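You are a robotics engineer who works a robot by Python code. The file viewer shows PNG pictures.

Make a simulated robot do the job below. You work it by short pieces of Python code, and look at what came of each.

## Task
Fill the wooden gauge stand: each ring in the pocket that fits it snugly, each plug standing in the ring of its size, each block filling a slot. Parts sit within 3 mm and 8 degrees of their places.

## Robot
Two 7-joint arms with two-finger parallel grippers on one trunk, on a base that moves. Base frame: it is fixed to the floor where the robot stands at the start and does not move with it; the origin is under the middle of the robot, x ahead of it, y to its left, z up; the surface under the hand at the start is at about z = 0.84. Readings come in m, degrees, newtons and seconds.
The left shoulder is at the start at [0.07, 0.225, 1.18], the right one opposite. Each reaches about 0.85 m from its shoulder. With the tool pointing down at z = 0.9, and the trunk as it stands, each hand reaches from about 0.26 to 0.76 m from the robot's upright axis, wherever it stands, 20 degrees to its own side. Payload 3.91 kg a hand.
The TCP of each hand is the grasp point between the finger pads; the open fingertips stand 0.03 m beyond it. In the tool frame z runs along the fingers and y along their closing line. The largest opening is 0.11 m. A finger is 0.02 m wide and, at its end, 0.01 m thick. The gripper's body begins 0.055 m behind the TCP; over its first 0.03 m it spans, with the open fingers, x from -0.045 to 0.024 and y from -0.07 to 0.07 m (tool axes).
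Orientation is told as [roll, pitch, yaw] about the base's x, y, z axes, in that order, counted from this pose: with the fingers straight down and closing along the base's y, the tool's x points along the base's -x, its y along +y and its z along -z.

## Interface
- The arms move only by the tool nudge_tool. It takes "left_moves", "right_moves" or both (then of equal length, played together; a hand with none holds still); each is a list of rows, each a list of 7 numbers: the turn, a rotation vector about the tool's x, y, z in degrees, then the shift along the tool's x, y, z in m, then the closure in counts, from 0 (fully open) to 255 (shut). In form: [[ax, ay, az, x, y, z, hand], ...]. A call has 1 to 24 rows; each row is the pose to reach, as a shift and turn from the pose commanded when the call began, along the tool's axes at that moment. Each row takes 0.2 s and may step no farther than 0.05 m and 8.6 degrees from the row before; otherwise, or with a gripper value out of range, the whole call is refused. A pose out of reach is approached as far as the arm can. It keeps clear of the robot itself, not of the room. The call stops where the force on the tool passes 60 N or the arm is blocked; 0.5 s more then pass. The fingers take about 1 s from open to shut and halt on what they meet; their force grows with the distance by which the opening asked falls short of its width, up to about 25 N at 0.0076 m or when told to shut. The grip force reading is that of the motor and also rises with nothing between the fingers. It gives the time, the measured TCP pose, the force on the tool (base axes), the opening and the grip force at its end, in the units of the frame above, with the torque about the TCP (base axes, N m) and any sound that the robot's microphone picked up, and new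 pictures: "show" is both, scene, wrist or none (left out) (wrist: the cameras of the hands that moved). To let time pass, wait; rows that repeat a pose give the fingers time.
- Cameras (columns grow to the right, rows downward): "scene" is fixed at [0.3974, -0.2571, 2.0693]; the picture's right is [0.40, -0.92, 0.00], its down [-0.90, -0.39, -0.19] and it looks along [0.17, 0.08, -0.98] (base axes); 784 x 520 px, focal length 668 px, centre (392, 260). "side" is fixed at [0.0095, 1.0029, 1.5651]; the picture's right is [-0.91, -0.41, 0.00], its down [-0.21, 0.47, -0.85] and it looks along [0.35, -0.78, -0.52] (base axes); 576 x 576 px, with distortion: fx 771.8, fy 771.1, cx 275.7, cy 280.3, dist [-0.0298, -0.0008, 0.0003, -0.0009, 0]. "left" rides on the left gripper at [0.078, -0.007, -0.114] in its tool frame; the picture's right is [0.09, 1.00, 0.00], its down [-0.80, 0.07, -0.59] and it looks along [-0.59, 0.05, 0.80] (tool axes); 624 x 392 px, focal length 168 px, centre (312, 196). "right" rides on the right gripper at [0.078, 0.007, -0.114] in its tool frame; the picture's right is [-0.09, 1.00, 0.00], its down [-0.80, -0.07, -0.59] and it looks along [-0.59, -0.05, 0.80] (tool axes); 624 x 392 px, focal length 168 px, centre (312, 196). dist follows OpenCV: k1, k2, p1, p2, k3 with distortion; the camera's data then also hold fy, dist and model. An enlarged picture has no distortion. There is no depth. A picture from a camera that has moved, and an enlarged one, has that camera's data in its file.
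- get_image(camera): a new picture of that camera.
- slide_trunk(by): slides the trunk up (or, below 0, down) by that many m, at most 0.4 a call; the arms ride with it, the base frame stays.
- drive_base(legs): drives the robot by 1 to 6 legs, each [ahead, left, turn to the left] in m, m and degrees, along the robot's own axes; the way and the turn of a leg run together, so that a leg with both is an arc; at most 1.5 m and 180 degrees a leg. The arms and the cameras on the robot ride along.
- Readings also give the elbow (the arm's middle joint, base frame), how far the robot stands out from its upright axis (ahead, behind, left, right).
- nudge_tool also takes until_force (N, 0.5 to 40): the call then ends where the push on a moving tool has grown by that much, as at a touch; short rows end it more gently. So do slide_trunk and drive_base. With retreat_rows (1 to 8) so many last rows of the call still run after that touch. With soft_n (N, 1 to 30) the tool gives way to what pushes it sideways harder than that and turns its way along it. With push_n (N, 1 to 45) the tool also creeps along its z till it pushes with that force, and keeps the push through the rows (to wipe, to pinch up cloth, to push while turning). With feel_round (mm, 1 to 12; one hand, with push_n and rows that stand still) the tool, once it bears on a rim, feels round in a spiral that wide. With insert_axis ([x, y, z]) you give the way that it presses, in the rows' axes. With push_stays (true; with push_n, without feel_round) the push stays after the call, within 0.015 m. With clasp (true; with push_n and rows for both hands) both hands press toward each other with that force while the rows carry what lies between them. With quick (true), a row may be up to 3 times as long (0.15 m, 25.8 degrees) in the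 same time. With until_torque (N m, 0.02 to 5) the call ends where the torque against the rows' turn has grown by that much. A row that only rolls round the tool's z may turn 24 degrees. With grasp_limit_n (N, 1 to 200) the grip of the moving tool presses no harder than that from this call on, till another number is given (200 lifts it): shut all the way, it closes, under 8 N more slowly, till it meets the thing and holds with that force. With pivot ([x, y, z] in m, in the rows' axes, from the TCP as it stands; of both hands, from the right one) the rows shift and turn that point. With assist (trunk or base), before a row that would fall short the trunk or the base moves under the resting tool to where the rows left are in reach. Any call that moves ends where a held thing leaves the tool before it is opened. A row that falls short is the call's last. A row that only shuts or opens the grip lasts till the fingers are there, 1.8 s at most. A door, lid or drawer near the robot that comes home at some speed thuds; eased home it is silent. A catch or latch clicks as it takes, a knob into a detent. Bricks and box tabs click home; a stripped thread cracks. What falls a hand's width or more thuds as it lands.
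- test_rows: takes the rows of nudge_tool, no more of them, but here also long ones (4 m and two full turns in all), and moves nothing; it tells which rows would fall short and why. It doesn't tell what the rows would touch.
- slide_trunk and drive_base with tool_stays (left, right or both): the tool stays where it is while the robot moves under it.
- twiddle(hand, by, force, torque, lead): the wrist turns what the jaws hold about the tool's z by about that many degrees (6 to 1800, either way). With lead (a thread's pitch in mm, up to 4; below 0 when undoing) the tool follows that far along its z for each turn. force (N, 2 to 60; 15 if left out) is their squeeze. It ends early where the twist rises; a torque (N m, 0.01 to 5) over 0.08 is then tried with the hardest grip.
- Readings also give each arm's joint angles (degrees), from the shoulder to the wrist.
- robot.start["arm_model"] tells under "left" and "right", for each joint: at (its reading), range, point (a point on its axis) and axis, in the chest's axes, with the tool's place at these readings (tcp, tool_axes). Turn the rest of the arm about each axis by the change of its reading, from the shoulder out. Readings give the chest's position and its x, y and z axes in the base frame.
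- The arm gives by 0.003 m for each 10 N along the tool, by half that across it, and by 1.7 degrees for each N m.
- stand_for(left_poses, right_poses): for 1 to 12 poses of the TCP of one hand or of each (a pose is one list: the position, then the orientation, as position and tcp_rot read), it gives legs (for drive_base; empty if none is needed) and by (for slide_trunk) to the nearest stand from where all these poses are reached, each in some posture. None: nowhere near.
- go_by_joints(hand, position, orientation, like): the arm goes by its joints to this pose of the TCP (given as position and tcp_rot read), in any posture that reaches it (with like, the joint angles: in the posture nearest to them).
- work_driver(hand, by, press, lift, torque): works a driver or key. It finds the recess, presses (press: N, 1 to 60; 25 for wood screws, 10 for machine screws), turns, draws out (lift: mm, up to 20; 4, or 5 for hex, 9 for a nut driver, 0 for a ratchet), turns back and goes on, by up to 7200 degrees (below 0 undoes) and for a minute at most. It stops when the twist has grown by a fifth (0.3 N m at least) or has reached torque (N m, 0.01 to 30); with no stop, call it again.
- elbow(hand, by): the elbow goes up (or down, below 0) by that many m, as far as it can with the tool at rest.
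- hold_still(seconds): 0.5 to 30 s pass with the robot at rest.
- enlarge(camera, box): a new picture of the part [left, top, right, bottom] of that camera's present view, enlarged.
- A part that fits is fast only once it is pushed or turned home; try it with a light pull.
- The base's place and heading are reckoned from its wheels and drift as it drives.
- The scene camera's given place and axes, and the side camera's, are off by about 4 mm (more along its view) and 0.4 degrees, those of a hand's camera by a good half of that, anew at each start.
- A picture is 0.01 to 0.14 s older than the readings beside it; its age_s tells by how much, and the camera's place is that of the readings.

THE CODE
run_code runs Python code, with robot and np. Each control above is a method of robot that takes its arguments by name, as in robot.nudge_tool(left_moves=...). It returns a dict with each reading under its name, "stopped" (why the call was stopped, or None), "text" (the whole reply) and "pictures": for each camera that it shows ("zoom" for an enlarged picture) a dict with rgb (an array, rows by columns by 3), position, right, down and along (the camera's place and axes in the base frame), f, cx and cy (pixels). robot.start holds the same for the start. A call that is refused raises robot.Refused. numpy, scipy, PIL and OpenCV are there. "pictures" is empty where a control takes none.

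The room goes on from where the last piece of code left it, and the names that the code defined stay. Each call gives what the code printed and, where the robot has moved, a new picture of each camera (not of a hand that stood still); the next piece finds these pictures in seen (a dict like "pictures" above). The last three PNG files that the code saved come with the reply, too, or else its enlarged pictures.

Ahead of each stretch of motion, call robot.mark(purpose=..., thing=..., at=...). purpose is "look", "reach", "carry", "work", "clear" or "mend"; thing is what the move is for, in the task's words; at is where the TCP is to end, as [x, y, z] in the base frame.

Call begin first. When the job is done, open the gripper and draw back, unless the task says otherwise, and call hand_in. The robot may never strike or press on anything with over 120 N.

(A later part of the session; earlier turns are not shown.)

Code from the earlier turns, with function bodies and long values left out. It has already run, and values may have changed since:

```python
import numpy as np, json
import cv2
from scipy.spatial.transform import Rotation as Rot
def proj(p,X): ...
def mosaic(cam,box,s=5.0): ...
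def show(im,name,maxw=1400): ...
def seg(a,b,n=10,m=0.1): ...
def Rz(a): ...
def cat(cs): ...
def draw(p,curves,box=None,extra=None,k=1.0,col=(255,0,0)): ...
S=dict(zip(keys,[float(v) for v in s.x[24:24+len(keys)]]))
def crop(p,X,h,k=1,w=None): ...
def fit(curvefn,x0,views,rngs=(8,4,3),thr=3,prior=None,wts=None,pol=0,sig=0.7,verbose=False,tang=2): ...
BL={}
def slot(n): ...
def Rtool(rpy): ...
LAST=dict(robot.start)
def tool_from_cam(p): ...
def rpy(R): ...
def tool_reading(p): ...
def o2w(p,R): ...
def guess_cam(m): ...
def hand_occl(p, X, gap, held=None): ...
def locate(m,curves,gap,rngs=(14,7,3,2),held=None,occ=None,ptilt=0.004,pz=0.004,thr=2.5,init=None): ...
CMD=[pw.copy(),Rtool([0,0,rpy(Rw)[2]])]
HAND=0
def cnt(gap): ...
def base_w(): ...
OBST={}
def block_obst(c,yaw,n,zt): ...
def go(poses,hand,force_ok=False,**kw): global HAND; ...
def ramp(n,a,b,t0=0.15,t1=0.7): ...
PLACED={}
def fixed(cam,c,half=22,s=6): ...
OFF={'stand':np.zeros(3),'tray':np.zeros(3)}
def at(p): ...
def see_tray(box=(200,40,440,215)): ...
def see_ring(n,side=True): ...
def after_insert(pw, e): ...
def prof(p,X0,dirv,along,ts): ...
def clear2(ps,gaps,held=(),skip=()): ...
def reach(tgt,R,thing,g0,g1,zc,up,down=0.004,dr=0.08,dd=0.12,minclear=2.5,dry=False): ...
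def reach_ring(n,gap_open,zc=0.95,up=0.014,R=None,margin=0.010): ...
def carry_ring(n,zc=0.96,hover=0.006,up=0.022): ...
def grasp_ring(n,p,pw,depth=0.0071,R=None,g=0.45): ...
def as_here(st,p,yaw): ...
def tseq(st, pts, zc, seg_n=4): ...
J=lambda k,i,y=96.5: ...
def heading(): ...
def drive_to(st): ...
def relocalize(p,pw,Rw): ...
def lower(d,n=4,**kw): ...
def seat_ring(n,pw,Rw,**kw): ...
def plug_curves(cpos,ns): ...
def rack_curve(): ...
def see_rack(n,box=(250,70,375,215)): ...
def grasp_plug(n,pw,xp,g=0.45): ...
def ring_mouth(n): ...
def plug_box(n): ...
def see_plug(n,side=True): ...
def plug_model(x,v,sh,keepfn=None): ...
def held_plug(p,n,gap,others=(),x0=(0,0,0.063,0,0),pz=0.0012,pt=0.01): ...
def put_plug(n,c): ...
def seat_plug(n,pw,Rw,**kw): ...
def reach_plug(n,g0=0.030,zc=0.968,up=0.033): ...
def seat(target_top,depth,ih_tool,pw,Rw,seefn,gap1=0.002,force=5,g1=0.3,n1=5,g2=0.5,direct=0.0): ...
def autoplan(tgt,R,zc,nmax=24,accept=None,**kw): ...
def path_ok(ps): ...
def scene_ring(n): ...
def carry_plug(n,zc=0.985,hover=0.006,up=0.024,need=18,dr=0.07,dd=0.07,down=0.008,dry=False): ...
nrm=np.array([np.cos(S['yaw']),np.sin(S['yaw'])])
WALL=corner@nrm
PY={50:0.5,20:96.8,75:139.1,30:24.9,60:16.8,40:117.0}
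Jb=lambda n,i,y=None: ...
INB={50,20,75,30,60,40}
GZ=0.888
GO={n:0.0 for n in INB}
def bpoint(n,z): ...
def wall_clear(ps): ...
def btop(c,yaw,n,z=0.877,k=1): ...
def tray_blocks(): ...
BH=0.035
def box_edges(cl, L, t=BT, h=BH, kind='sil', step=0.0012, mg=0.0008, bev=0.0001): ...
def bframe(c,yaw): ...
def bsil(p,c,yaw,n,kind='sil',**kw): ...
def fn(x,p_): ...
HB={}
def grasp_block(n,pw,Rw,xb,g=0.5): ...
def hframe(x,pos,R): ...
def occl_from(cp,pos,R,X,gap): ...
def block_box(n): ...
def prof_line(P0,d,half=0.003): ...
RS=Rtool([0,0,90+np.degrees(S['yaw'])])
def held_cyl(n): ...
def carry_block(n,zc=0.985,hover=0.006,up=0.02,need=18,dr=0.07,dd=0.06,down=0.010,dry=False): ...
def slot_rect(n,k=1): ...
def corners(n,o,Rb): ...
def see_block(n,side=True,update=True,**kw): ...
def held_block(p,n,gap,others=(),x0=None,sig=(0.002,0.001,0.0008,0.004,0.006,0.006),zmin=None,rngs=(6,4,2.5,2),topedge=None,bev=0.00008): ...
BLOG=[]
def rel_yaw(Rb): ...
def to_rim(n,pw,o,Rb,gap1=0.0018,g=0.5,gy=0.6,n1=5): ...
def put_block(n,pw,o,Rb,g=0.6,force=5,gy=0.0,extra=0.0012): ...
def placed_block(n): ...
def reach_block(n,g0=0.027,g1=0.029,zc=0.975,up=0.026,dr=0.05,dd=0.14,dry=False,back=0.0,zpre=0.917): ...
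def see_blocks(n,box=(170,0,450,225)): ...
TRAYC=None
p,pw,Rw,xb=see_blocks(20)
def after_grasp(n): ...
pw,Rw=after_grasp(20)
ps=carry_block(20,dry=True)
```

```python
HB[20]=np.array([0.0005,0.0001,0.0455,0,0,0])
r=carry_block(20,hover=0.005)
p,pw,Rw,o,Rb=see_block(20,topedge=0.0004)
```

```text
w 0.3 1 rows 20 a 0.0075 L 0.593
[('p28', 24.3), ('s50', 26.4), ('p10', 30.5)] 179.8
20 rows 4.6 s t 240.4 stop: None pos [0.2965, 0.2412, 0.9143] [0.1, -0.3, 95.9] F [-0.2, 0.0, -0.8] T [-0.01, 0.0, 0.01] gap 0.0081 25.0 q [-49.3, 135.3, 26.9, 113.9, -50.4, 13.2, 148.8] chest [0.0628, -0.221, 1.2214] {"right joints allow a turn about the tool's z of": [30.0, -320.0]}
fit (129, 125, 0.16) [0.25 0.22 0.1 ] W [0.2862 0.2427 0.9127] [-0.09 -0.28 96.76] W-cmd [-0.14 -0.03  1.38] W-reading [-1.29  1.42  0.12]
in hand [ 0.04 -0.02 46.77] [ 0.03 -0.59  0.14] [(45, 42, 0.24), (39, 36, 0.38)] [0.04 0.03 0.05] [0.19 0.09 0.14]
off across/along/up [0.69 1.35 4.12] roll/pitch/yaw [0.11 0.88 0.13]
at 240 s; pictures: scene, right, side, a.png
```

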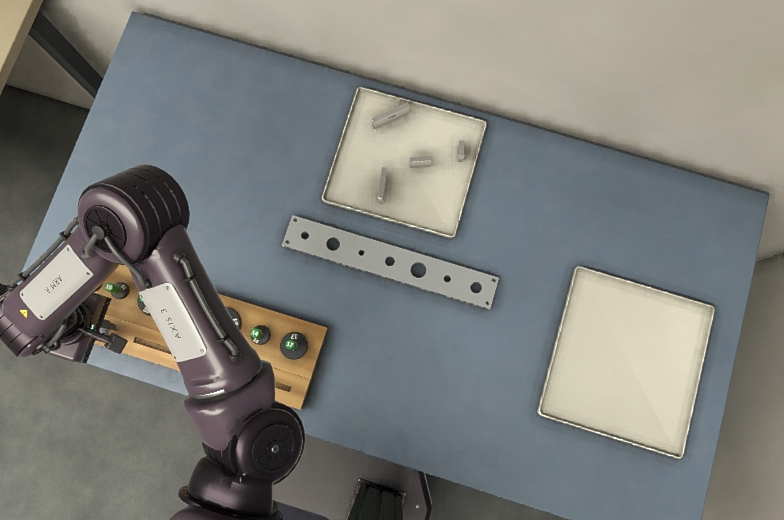

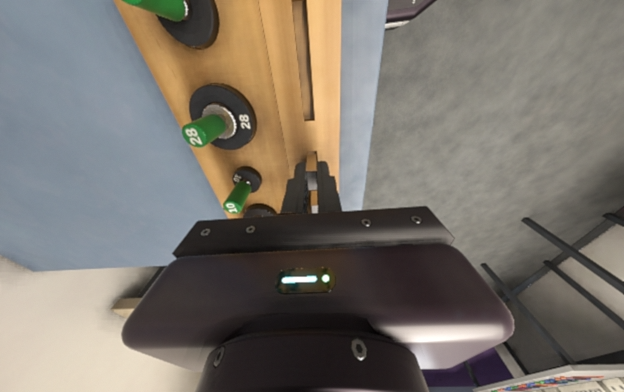

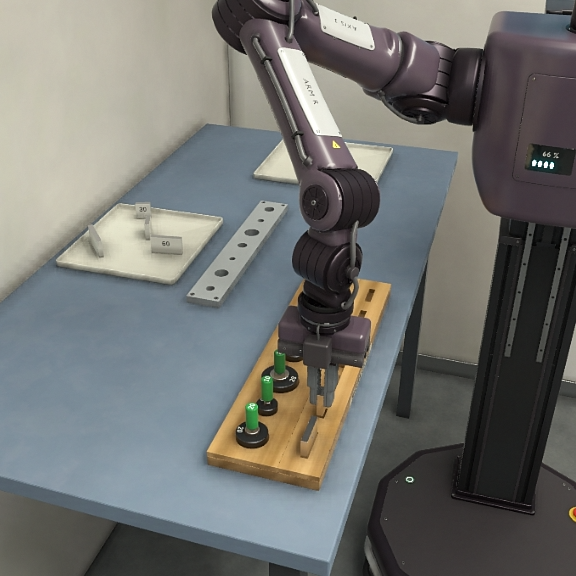

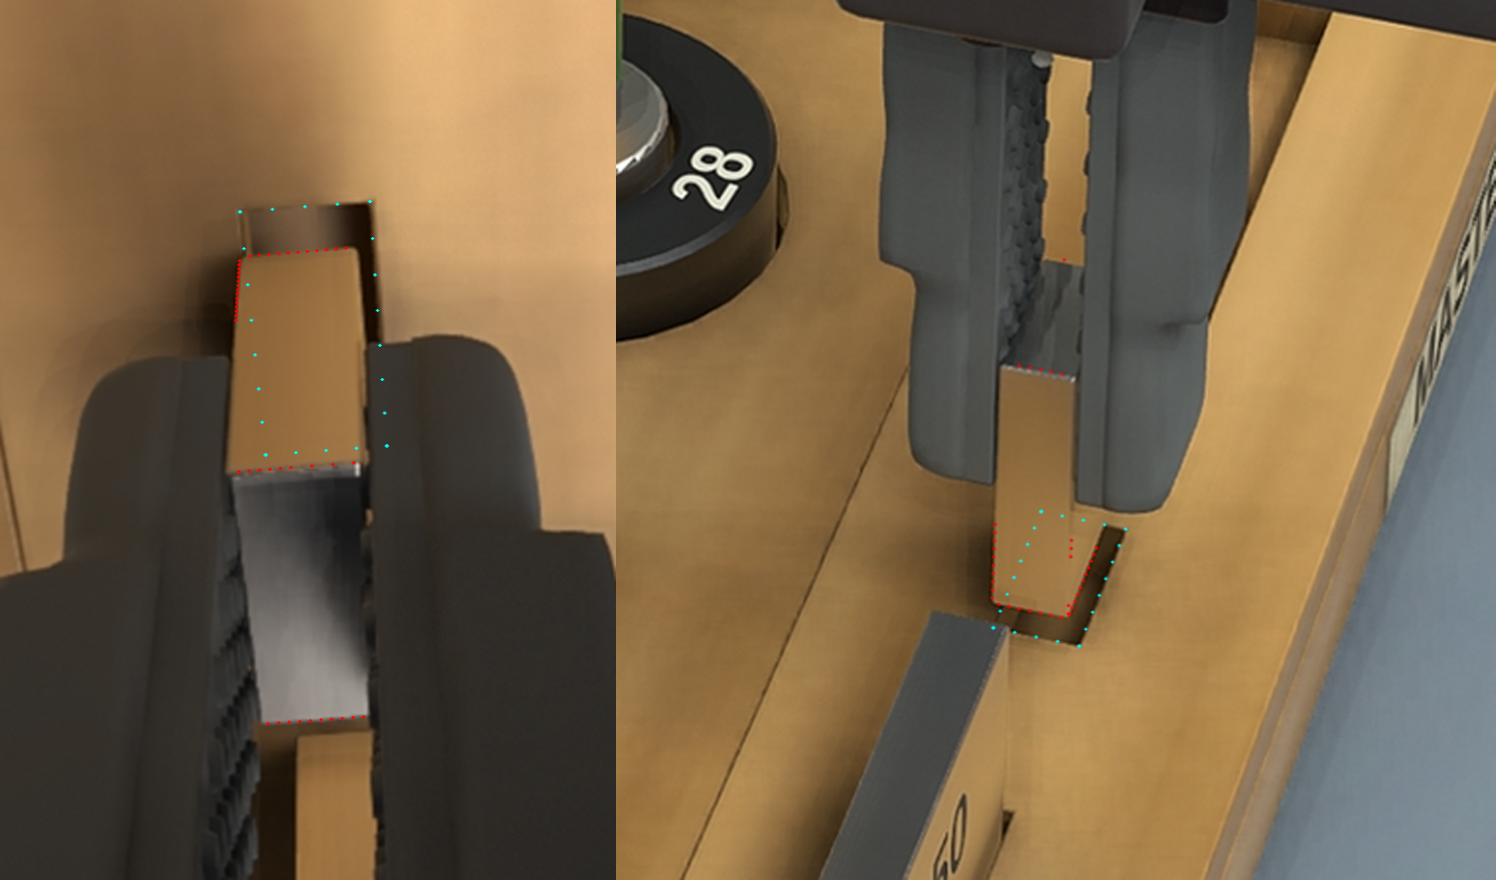

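```python
pv,oth=see_block.v
for nm,kw in [('no top',dict(others=oth)),('top0',dict(others=oth,topedge=0.0)),('hand only',dict(topedge=0.0)),('tight pitch',dict(others=oth,sig=(0.002,0.001,0.0008,0.004,0.0015,0.006)))]:
    x,info,o_,Rb_=held_block(pv,20,0.0081,x0=[0.0003,0,0.046,0,0,0],**kw)
    print(nm,(x[:3]*1000).round(2),np.degrees(x[3:]).round(2),info,((o_-slot(20))@Rz(S['yaw'])*1000).round(2))
x,info,o,Rb=held_block(pv,20,0.0081,oth,x0=[0.0003,0,0.046,0,0,0]); HB[20]=x
```

```text
no top [ 0.05 -0.03 46.76] [ 0.06 -0.52  0.13] [(35, 35, 0.24), (42, 40, 0.42)] [0.69 1.34 4.12]
top0 [ 0.1  -0.02 46.7 ] [ 0.04 -0.18  0.13] [(46, 34, 0.33), (42, 40, 0.31)] [0.69 1.29 4.18]
hand only [-0.42 -0.04 47.9 ] [-0.06  0.05 -0.12] [(47, 44, 0.12)] [0.71 1.81 2.98]
tight pitch [ 0.15 -0.02 46.74] [ 0.03 -0.15  0.2 ] [(35, 33, 0.58), (42, 40, 0.33)] [0.69 1.24 4.14]
at 240 s; pictures: none, as the robot has not moved
```

```python
r=to_rim(20,pw,o,Rb,gap1=0.001,g=0.7,n1=4)
p,pw,Rw,o,Rb=see_block(20); print((corners(20,o,Rb)*1000).round(2))
```

```text
step [-0.41 -1.2  -2.85]
4 rows 1.1 s t 241.5 stop: None pos [0.2963, 0.2403, 0.9103] [0.1, -0.3, 95.9] F [0.6, 0.2, -0.5] T [0.04, -0.01, 0.01] gap 0.0081 24.8 q [-50.0, 135.6, 27.0, 113.8, -50.0, 12.8, 149.1] chest [0.0629, -0.221, 1.2214] {"right joints allow a turn about the tool's z of": [30.0, -320.0]}
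fit (124, 124, 0.16) [0.24 0.21 0.09] W [0.2847 0.2424 0.9096] [ 0.03 -0.38 96.74] W-cmd [-1.2   0.9   1.21] W-reading [-1.18  0.07 -0.53]
in hand [-0.17  0.02 47.15] [ 0.26 -0.68 -0.18] [(35, 35, 0.11), (40, 31, 0.73)] [0.05 0.03 0.05] [0.2  0.11 0.15]
off across/along/up [-0.95  1.53  0.71] roll/pitch/yaw [0.23 1.06 0.44]
[[ 3.62 -8.43  0.55]
 [-5.38 -8.5   0.51]
 [ 3.47 11.57  0.91]
 [-5.53 11.5   0.88]]
at 242 s; pictures: scene, right, side, a.png
```

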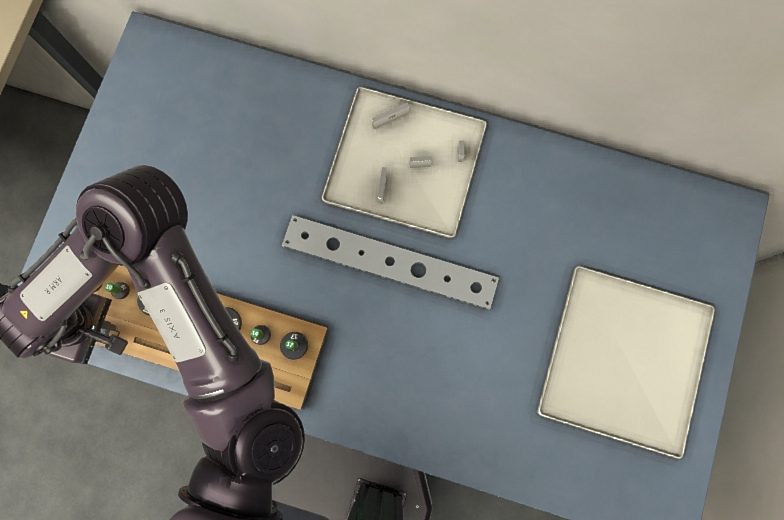

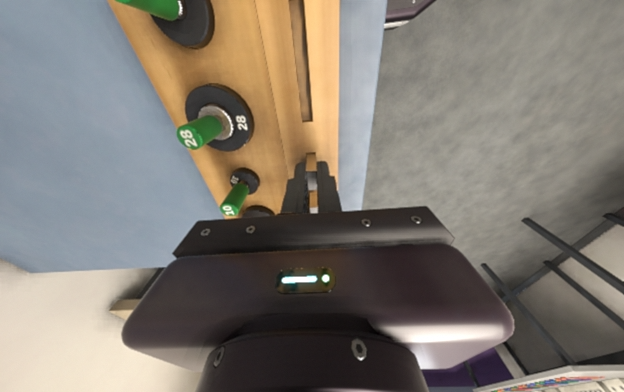

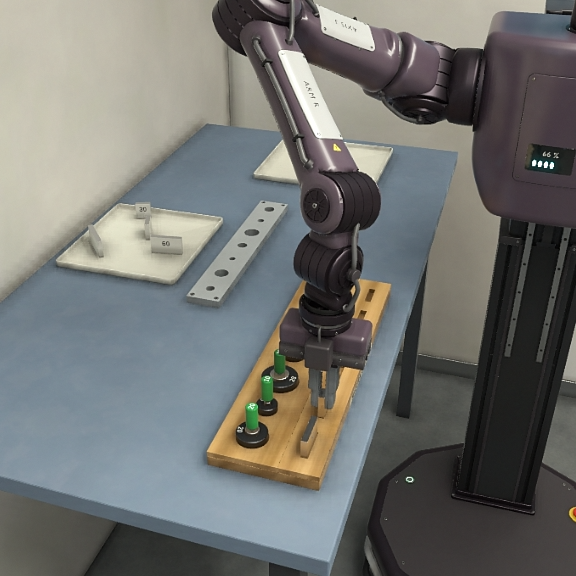

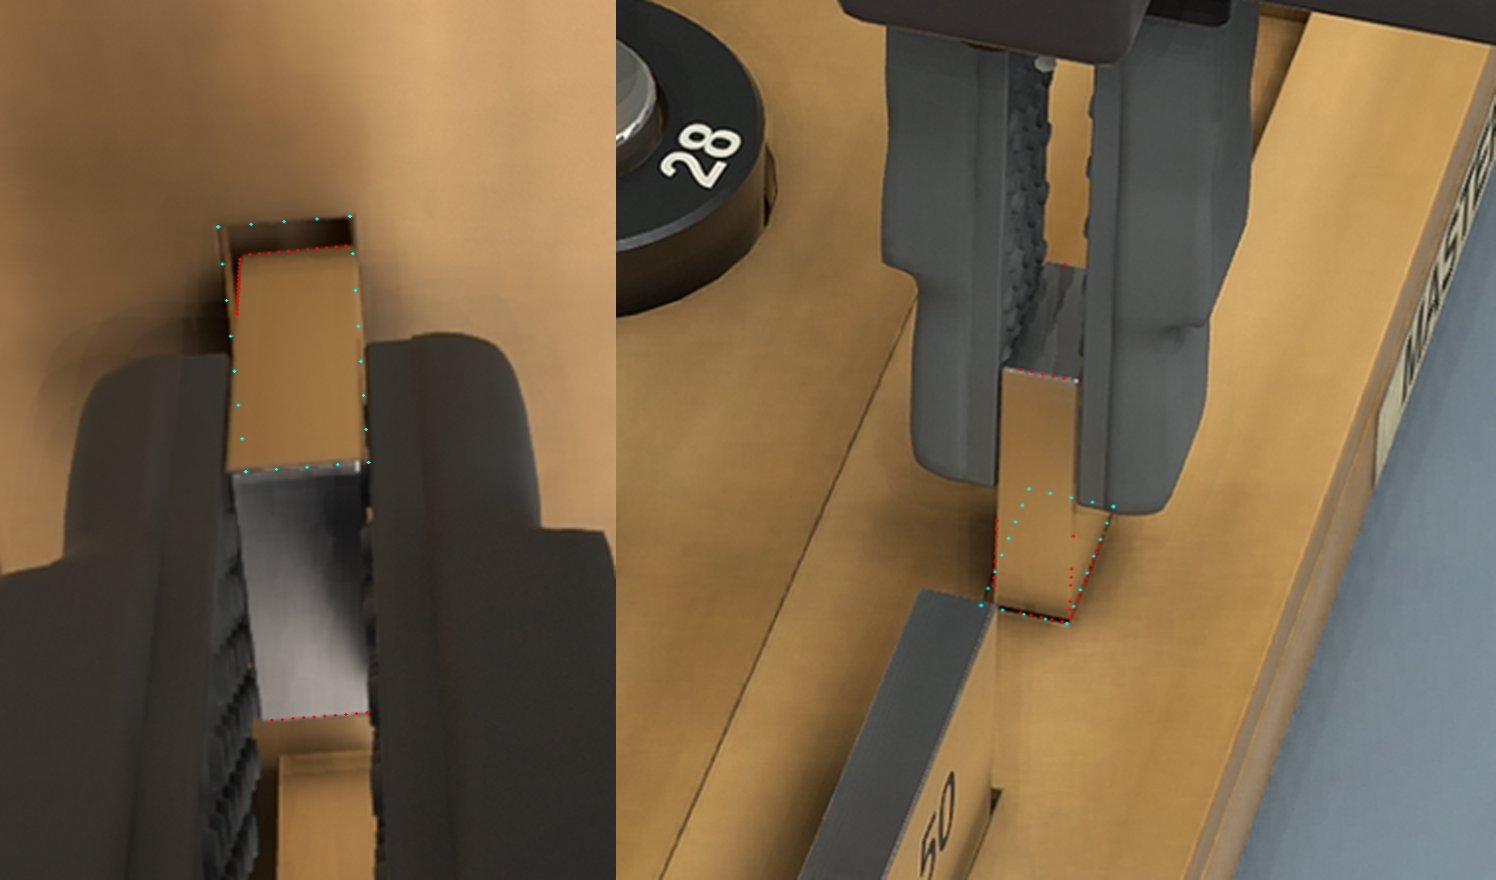

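```python
HB[20]=np.array([0.00003,0,0.04675,0,-0.005,0]); o,Rb=hframe(HB[20],pw,Rw); print(((o-slot(20))@Rz(S['yaw'])*1000).round(2))
def shift(n,o,g=0.8,dz=0.0,Rb=None,gy=0):
    d=(slot(n)-o)*g; d[2]=dz; p0=CMD[0].copy(); print('step',(d*1000).round(2)); R1=CMD[1] if not gy else Rz(-np.radians(gy*rel_yaw(Rb)))@CMD[1]
    return go([(p0+0.6*d,R1),(p0+d,R1)],HAND)
r=shift(20,o,0.8,dz=0.0001)
p,pw,Rw,o,Rb=see_block(20,sig=(0.0001,0.0002,0.00005,0.002,0.002,0.003),update=False); print((corners(20,o,Rb)*1000).round(2))
```

```text
[-0.93  1.33  1.11]
step [ 0.86 -0.98  0.1 ]
2 rows 0.7 s t 242.2 stop: None pos [0.2952, 0.2395, 0.9125] [0.1, -0.3, 95.9] F [0.6, 0.7, -0.2] T [0.02, -0.01, 0.01] gap 0.0081 25.3 q [-49.7, 135.4, 27.0, 114.2, -50.2, 12.7, 149.1] chest [0.0629, -0.2211, 1.2214] {"right joints allow a turn about the tool's z of": [30.0, -320.0]}
fit (118, 118, 0.16) [0.26 0.22 0.1 ] W [0.2849 0.2406 0.9105] [-0.02 -0.3  96.76] W-cmd [-1.89  0.04  1.98] W-reading [-1.17  0.85  0.12]
in hand [ 0.02  0.01 46.86] [ 0.03 -0.41  0.08] [(33, 30, 0.35), (41, 32, 0.42)] [0.03 0.03 0.04] [0.11 0.09 0.12]
off across/along/up [-0.94 -0.56  1.87] roll/pitch/yaw [0.04 0.71 0.2 ]
[[  3.6  -10.54   1.75]
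 [ -5.4  -10.58   1.75]
 [  3.53   9.45   2.  ]
 [ -5.47   9.42   1.99]]
at 242 s; pictures: scene, side, a.png
```

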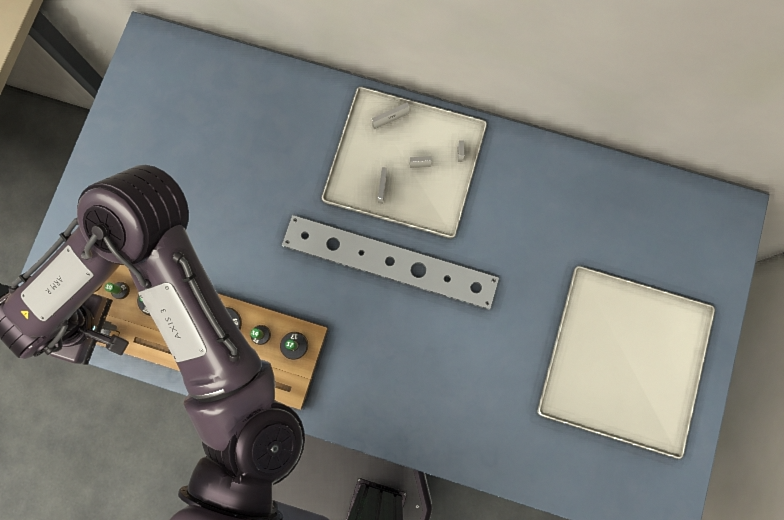

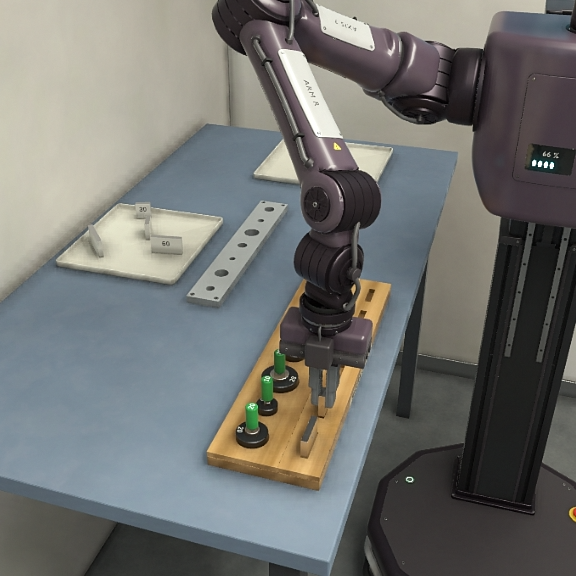

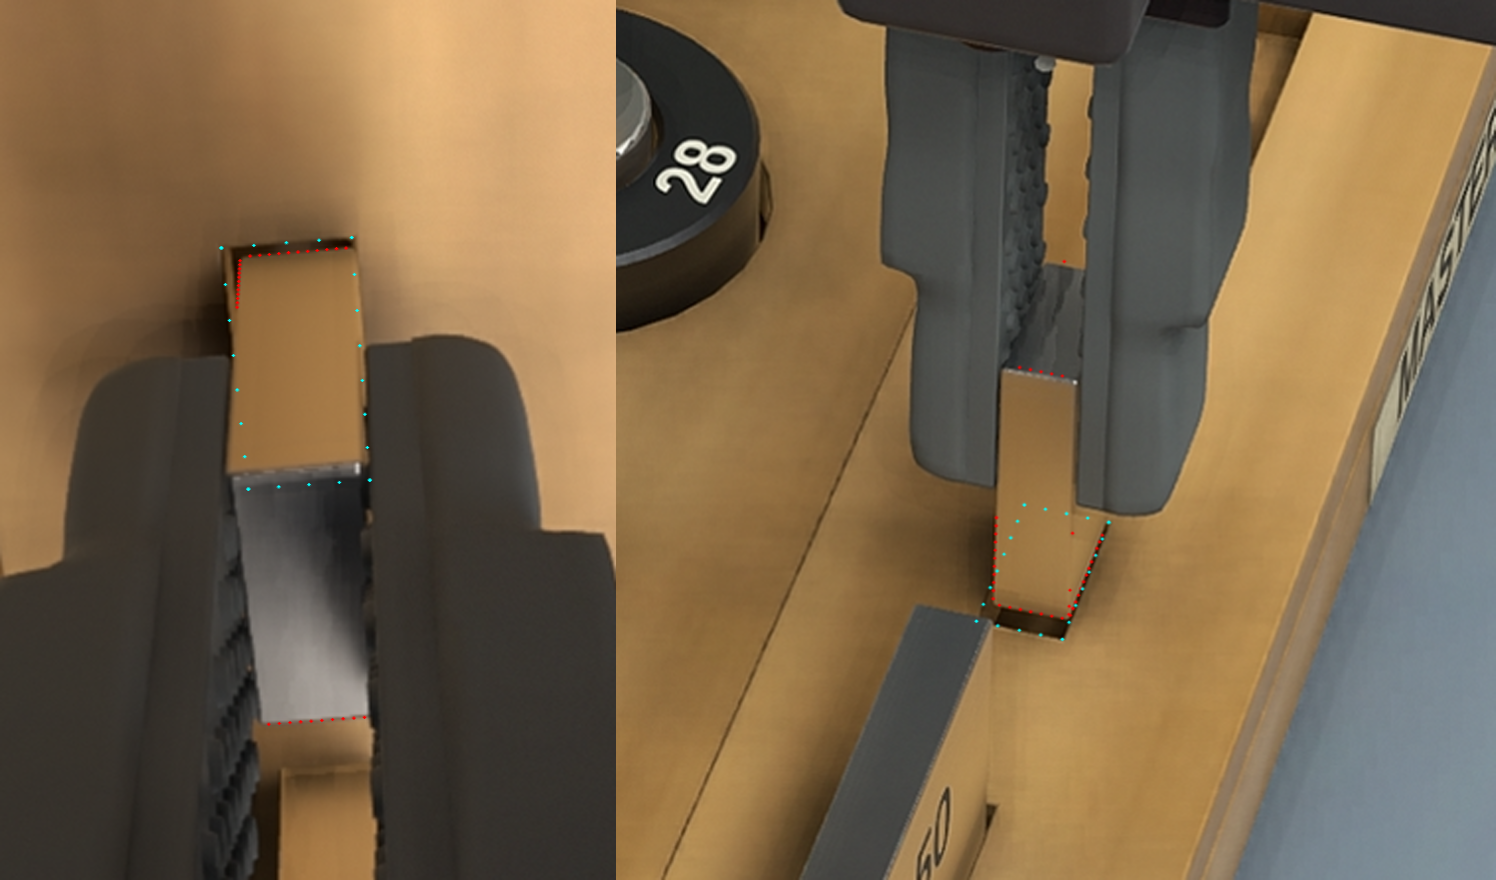

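```python
def put_block(n,pw,o,Rb,dxy=None,g=0.6,force=5,gy=0.0,extra=0.0012,**skw):
    e1=pw-CMD[0]; BLOG.append([n,'rim',e1.copy(),rel_yaw(Rb)]); p0,R0=CMD[0].copy(),CMD[1]
    d=slot(n)-[0,0,0.008]-o; d[:2]=d[:2]*g if dxy is None else dxy; rv=np.array([0,0,-np.radians(gy*rel_yaw(Rb))]); print('step',(d*1000).round(2))
    k=max(3,int(np.ceil(abs(d[2])/0.004))); fs=list((np.arange(1,k+2)/(k+1))**1.5)
    R1=Rot.from_rotvec(rv).as_matrix()@R0
    ps=[(p0+np.r_[d[:2],d[2]*f],R1) for f in fs]+[(p0+d-[0,0,extra],R1)]
    r=go(ps,HAND,until_force=force)
    p,pw,Rw,o,Rb=see_block(n,sig=(0.0003,0.0003,0.0002,0.003,0.003,0.004),update=False,**skw); BLOG.append([n,'in',pw-CMD[0],rel_yaw(Rb)])
    e=e1.copy(); e[2]=min(e[2],0.001)
    if r['stopped']: CMD[0][2]=pw[2]-e[2]
    e[:2]=0.5*OFF['stand'][:2]+0.5*(pw-CMD[0])[:2]; OFF['stand']=e
    return p,pw,Rw,o,Rb
p,pw,Rw,o,Rb=put_block(20,pw,o,Rb,dxy=[0.0001,0.0006])
```

```text
step [ 0.1   0.6  -9.87]
5 rows 1.6 s t 243.8 stop: stopped in row 5 (right hand): the force on the tool changed by as much as was asked; the commanded pose now lies on the row's line, as far along as the tool got pos [0.2948, 0.2399, 0.9017] [0.0, -0.3, 95.9] F [0.2, 0.9, 0.6] T [-0.01, 0.01, -0.02] gap 0.0081 24.9 q [-51.4, 135.8, 26.9, 113.4, -49.2, 11.9, 149.0] chest [0.0629, -0.221, 1.2213] {"right joints allow a turn about the tool's z of": [30.0, -320.0], 'stopped in row 5 (right hand)': "the force on the tool changed by as much as was asked; the commanded pose now lies on the row's line, as far along as the tool got"}
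fit (108, 108, 0.13) [0.31 0.3  0.1 ] W [0.2852 0.2416 0.9006] [ 0.04 -0.19 96.77] W-cmd [-1.66  0.48  3.13] W-reading [-1.94  0.69  0.07]
in hand [ 0.22  0.09 46.86] [-0.   -0.37  0.04] [(15, 15, 0.14), (12, 12, 0.31)] [0.1  0.05 0.06] [0.17 0.16 0.18]
off across/along/up [-0.62  0.15 -8.05] roll/pitch/yaw [-0.05  0.56  0.25]
at 244 s; pictures: scene, right, side, a.png
```

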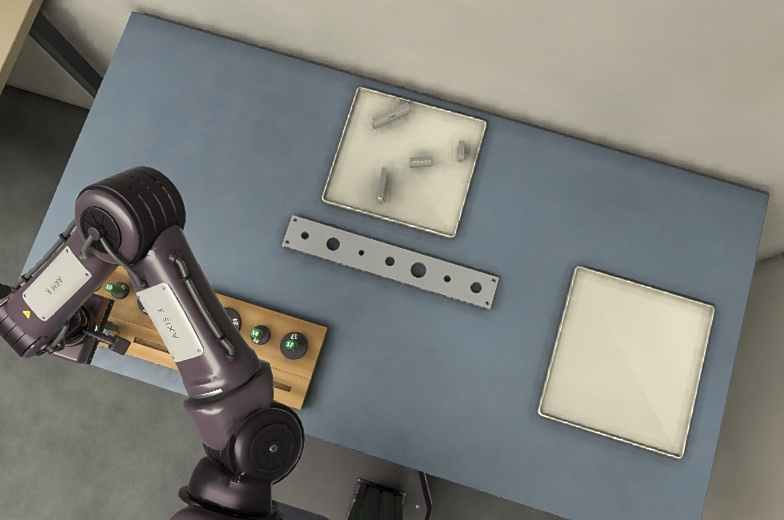

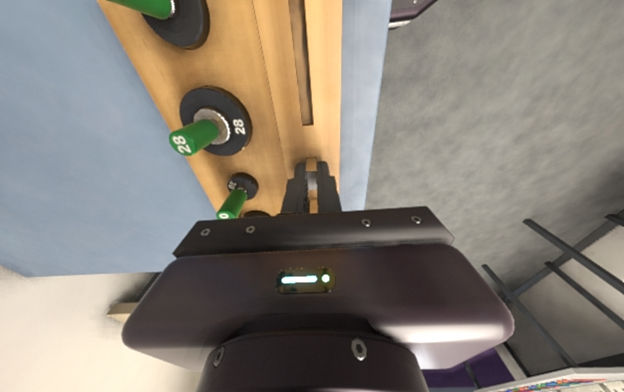

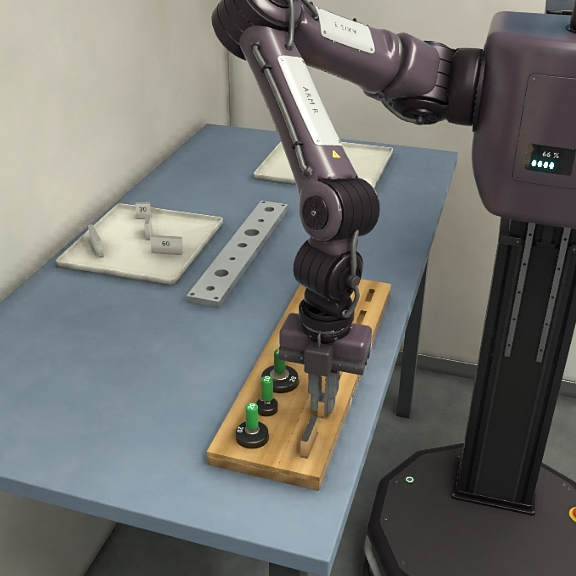

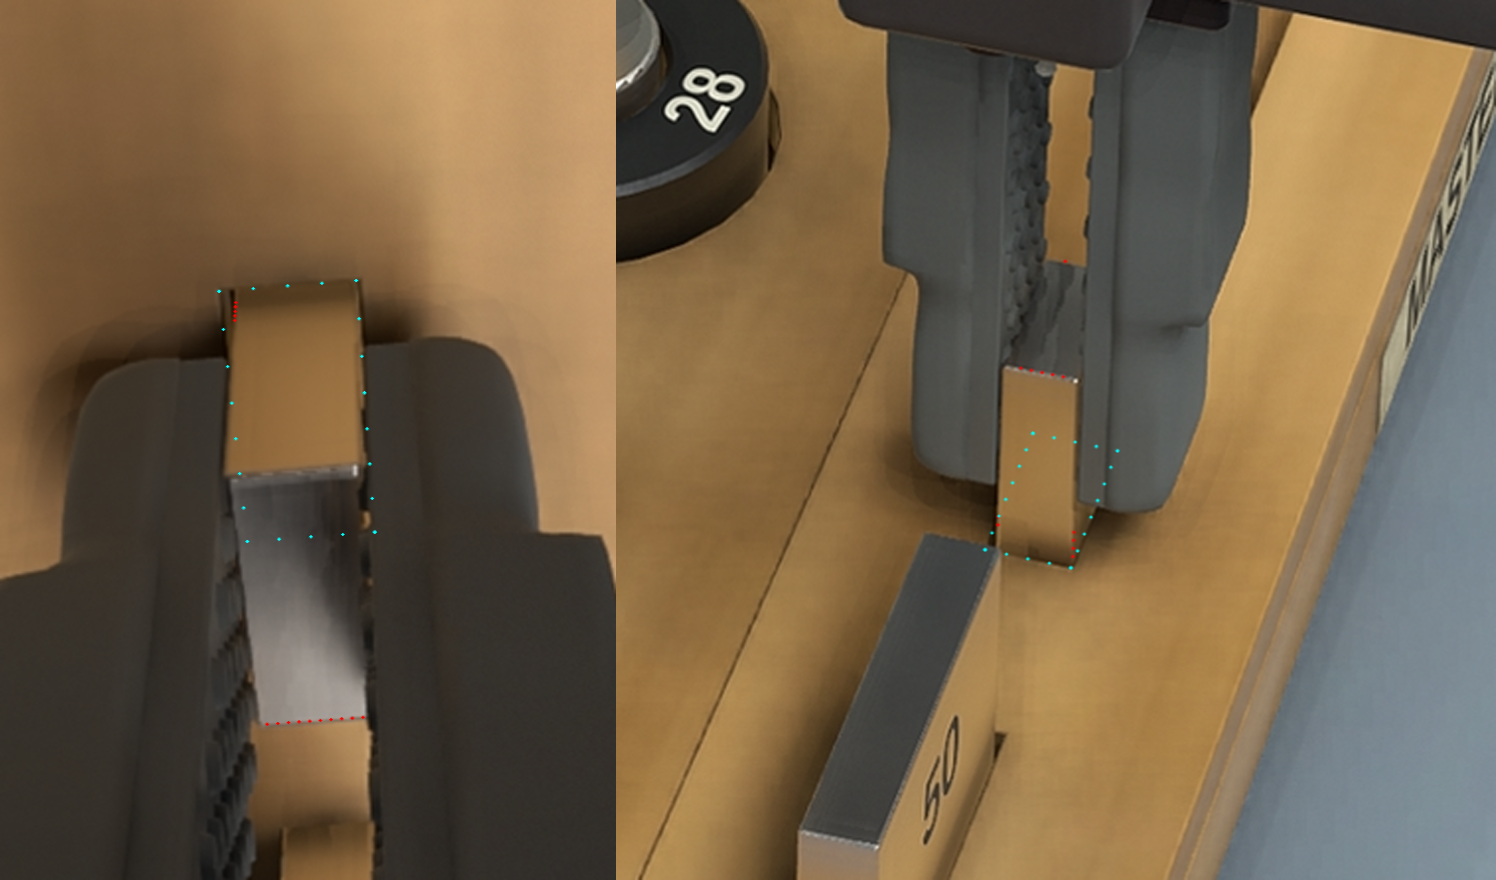

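```python
placed_block(20); GO[75]=-0.020
print(WALL,nrm,OFF)
ps=reach_block(75,g1=0.029,back=0.005,dd=0.16,dry=True)
for p_,R_ in ps[-9:]: print(p_,rpy(R_)[2].round(1),wall_clear([(p_,R_)]))
R=Rtool([0,0,PY[75]]); print('at grip',wall_clear([(bpoint(75,GZ),R)]))
print(tseq(base_w(),[(bpoint(75,GZ),PY[75],'75a'),(slot(75)+RS@[-0.02,0,0]+[0,0,0.038],96.5,'75b'),(bpoint(30,GZ),PY[30],'30a')],0.985))
# the camera housing, seen by the scene camera now
sc=fixed('scene',pw+Rw@[0.08,0.007,-0.115],30)
pts=np.array([[x_,y_,-0.118] for x_ in(0.06,0.08,0.102) for y_ in(-0.008,0.007,0.022)])@Rw.T+pw
show(draw(sc,[(pts,0)],[0,0,360,360],k=2.5),'a')
```

```text
0.9298416868750312 [0.9936 0.1129] {'stand': array([-0.0011, -0.0001,  0.001 ]), 'tray': array([0.0001, 0.0008, 0.0004])}
w 0.0 1 rows 20 a 0.01 L 0.698
[('s20', 6.0), ('b75', 9.6), ('p10', 25.8), ('p28', 26.2)] wall 18.3
[0.62   0.0789 0.975 ] 122.9 231.5
[0.6624 0.0583 0.975 ] 126.7 192.6
[0.7047 0.0377 0.975 ] 130.3 153.9
[0.747  0.0171 0.9722] 133.6 115.4
[ 0.7868 -0.0023  0.9644] 136.2 77.0
[ 0.8174 -0.0172  0.9529] 137.9 46.2
[ 0.8373 -0.0269  0.9386] 138.8 26.3
[ 0.8451 -0.0307  0.9242] 139.1 18.6
[ 0.8455 -0.0309  0.9166] 139.1 18.3
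at grip 14.7
ok
at 244 s; pictures: scene, side, a.png
```

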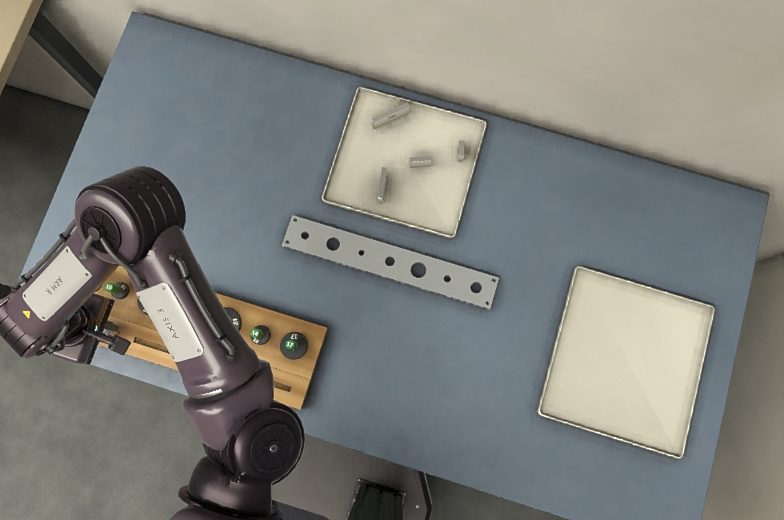

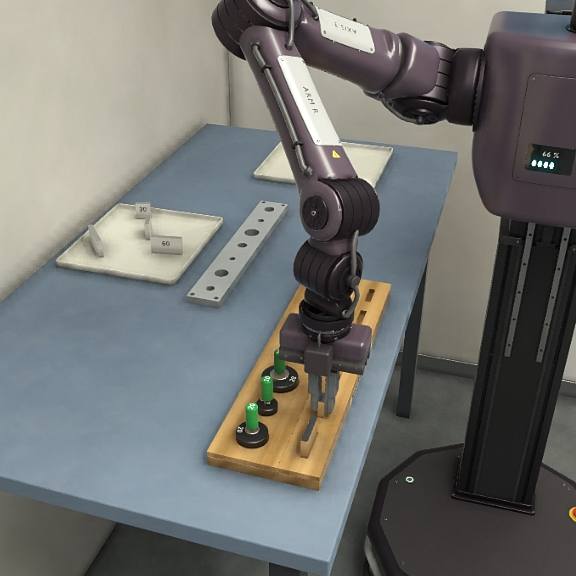

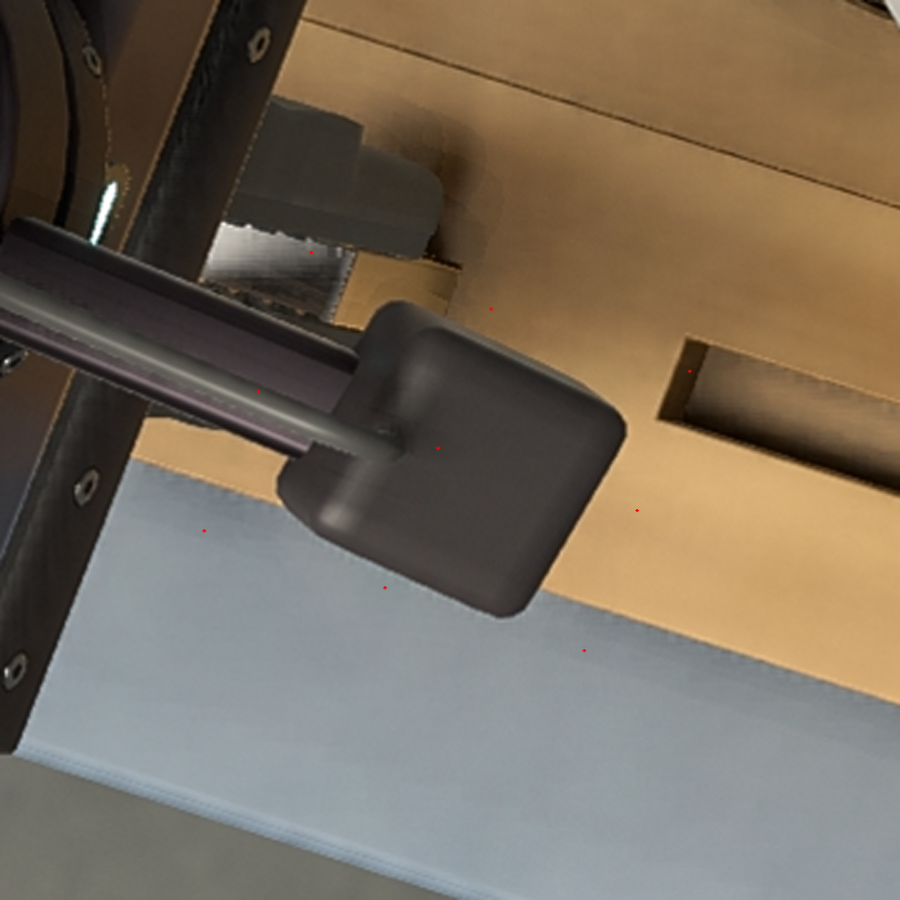

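```python
r=reach_block(75,g1=0.029,back=0.008,dd=0.16)
p,pw,Rw,xb=see_blocks(75); print('wall',wall_clear([(pw,Rw)]))
sv=fixed('side',pw+[0.02,0,0.08],85,s=5); show(sv['rgb'],'b')
```

```text
w 0.0 1 rows 20 a 0.01 L 0.695
[('s20', 6.0), ('b75', 9.6), ('p10', 25.9), ('p28', 26.1)] wall 20.4
21 rows 5.2 s t 249.0 stop: None pos [0.85, -0.0389, 0.9171] [-0.1, -0.1, 138.5] F [0.3, -0.6, 0.1] T [-0.02, 0.0, -0.03] gap 0.0292 0.1 q [13.3, 111.1, -83.5, 59.2, -29.8, 48.6, 27.2] chest [0.0659, -0.2219, 1.22] {"right joints allow a turn about the tool's z of": [190.0, -280.0]}
fit (166, 120, 0.62) [0.18 0.2  0.11] W [ 0.8449 -0.0286  0.9159] [  0.12  -0.01 139.18] W-cmd [ 1.71  0.31 -0.76] W-reading [ 1.38  1.59 -0.31]
block [ 0.8644 -0.0463] vs model [-0.1   0.13] 0.15 [(183, 147, 0.59)]
wall 18.3
at 249 s; pictures: scene, right, side, a.png, b.png
```

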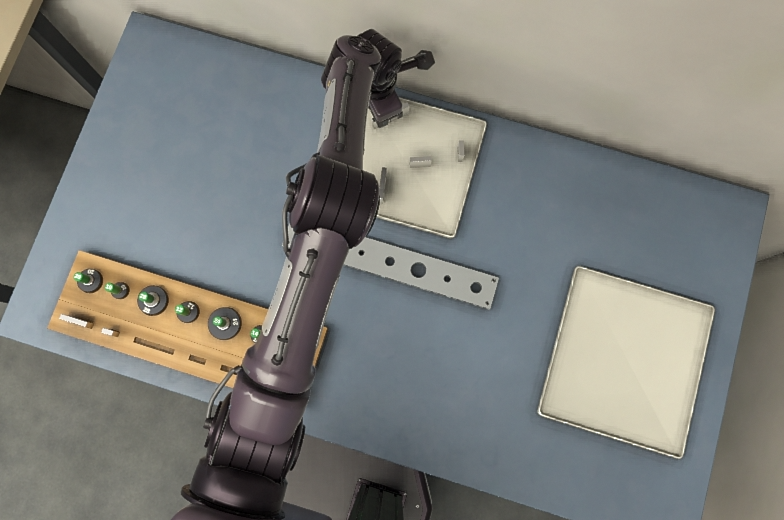

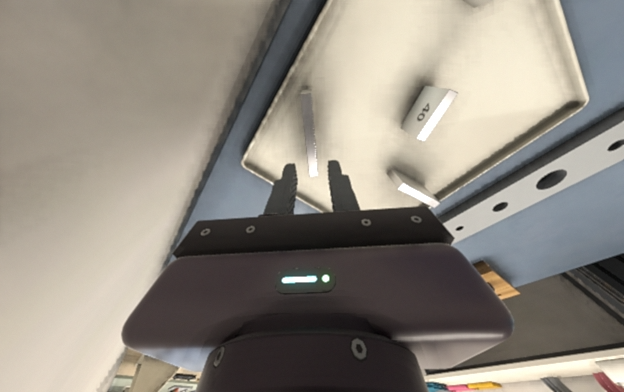

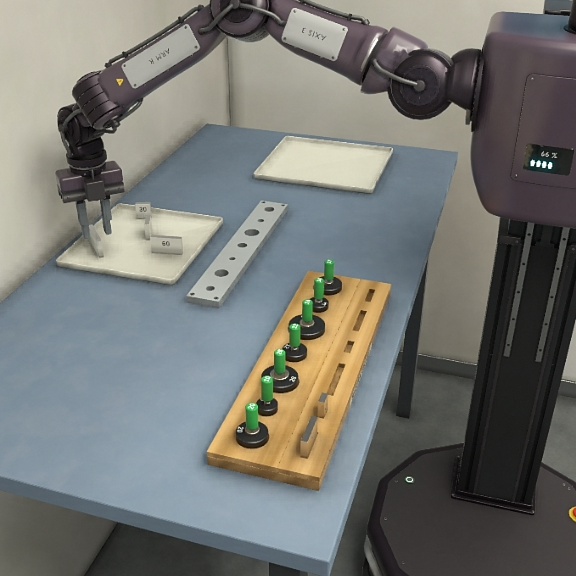

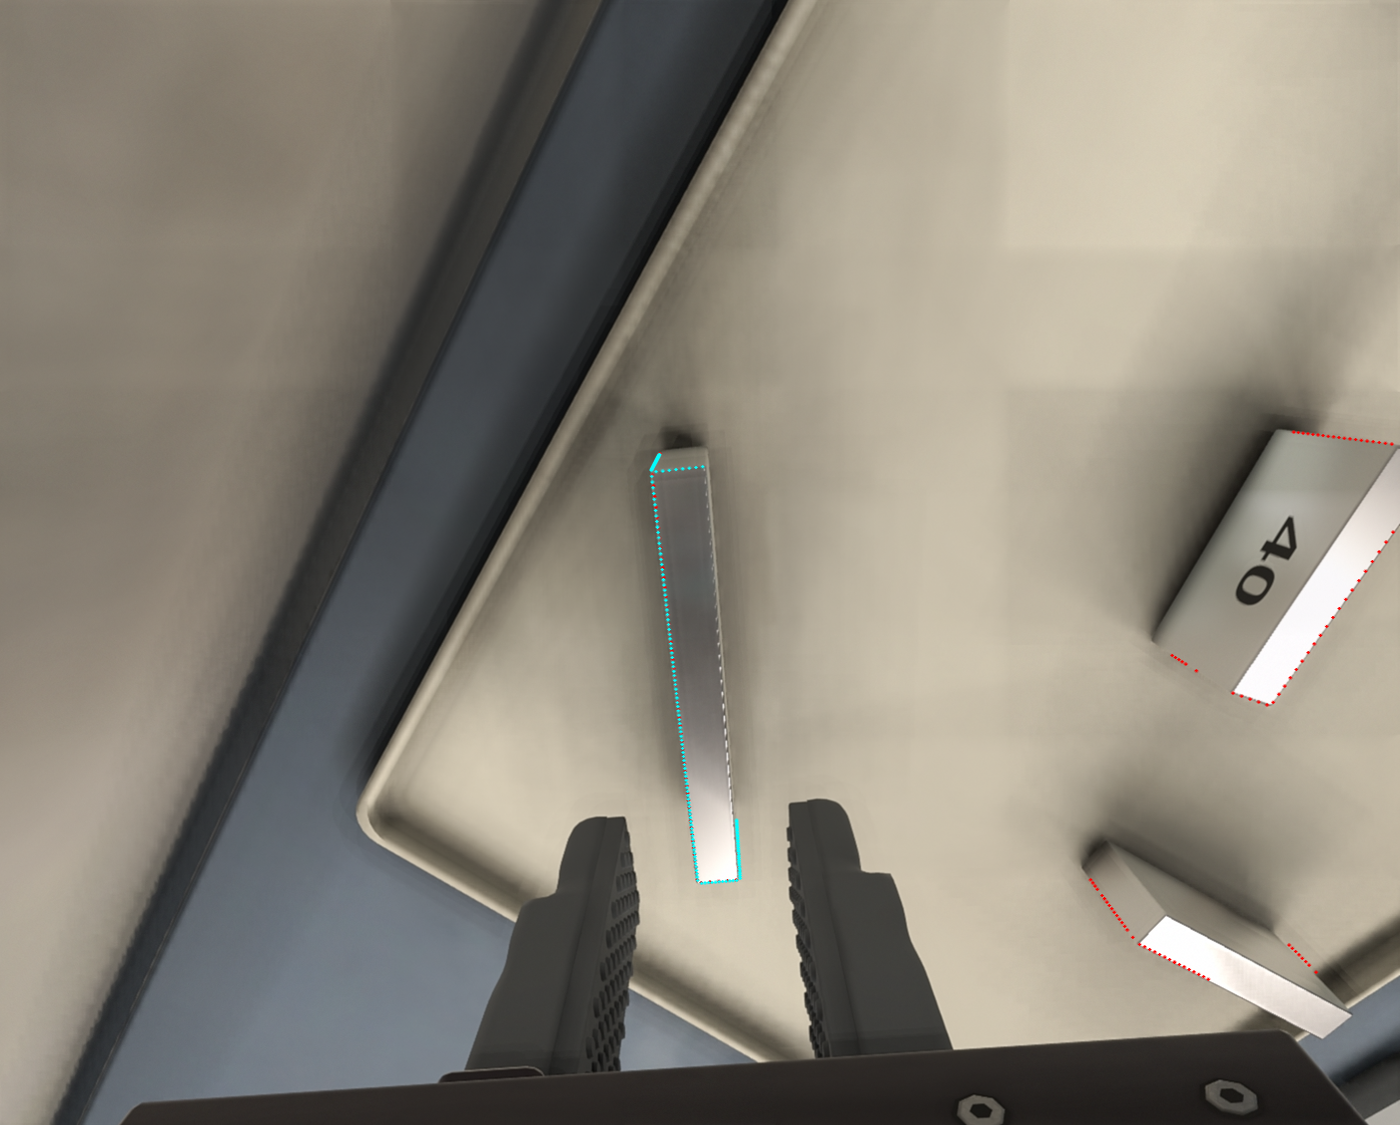

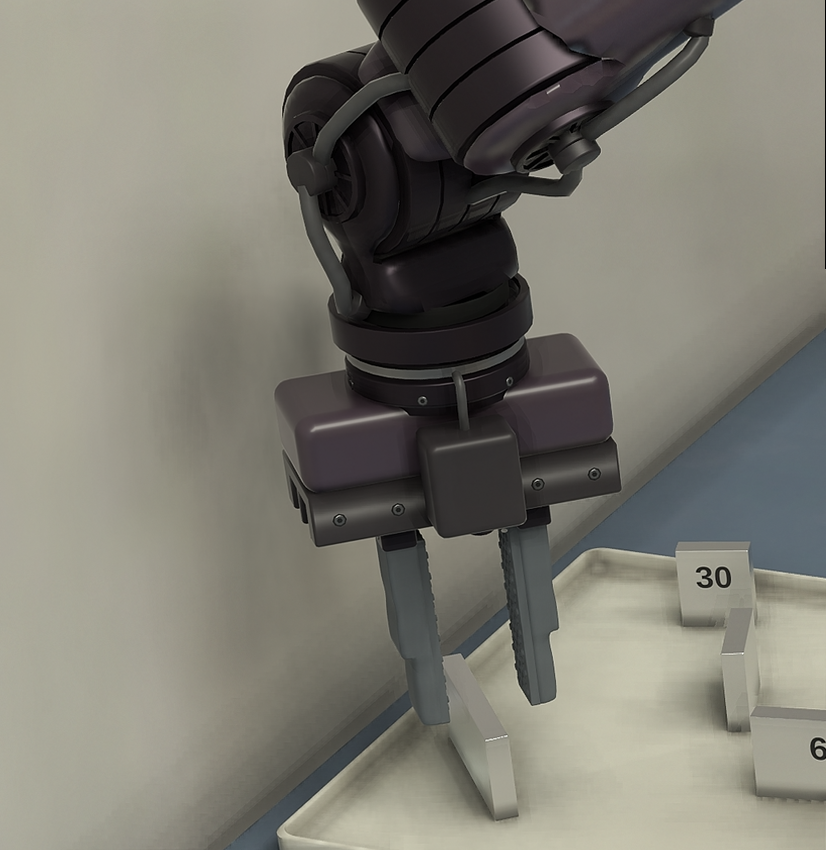

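```python
grasp_block(75,pw,Rw,xb,g=0.6)
pw,Rw=after_grasp(75); print('wall',wall_clear([(pw,Rw)]))
ps=carry_block(75,hover=0.008,up=0.012,dr=0.08,dry=True)
for p_,R_ in ps[:7]+ps[-6:]: print(p_,rpy(R_)[2].round(1),wall_clear([(p_,R_)]))
```

```text
[('b75', 7.1), ('b60', 62.9), ('b40', 63.3)] 15.8
5 rows 2.0 s t 251.0 stop: None pos [0.8539, -0.0421, 0.8884] [0.0, -0.2, 138.4] F [-1.0, -1.0, 0.2] T [-0.03, 0.03, 0.01] gap 0.0085 25.2 q [14.8, 106.9, -86.3, 55.8, -27.8, 48.0, 27.8] chest [0.0658, -0.2218, 1.22] {"right joints allow a turn about the tool's z of": [180.0, -270.0]}
fit (25, 22, 0.14) [0.25 0.31 0.21] W [ 0.8483 -0.0319  0.8878] [  0.15  -0.06 139.19] W-cmd [ 0.14  1.82 -0.52]
expected [21.59  0.   45.57]
in hand [21.39  0.09 45.79] [-0.39  0.03  0.32] [(113, 110, 0.22)]
wall 15.2
    22 [('p12', 20.4), ('p28', 21.8), ('s20', 27.0)]
w 0.3 1 rows 22 a 0.0075 L 0.709
[('p12', 20.4), ('p28', 21.8), ('s20', 27.0)] 15.8
[ 0.8481 -0.0338  0.895 ] 139.3 15.8
[ 0.8478 -0.0335  0.9091] 139.2 16.1
[ 0.844  -0.0307  0.93  ] 139.1 19.7
[ 0.8328 -0.0226  0.9551] 138.5 30.7
[ 0.8135 -0.0092  0.9751] 137.5 49.6
[0.7897 0.0065 0.9845] 135.9 73.5
[0.7602 0.0247 0.985 ] 133.8 101.5
[0.3433 0.1774 0.9843] 98.7 497.8
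[0.3191 0.1817 0.9745] 97.5 521.8
[0.3014 0.1846 0.9553] 96.8 539.4
[0.2941 0.1858 0.9352] 96.5 546.6
[0.2932 0.186  0.9212] 96.5 547.5
[0.2932 0.186  0.9145] 96.5 547.5
at 251 s; pictures: scene, right, side, a.png
```

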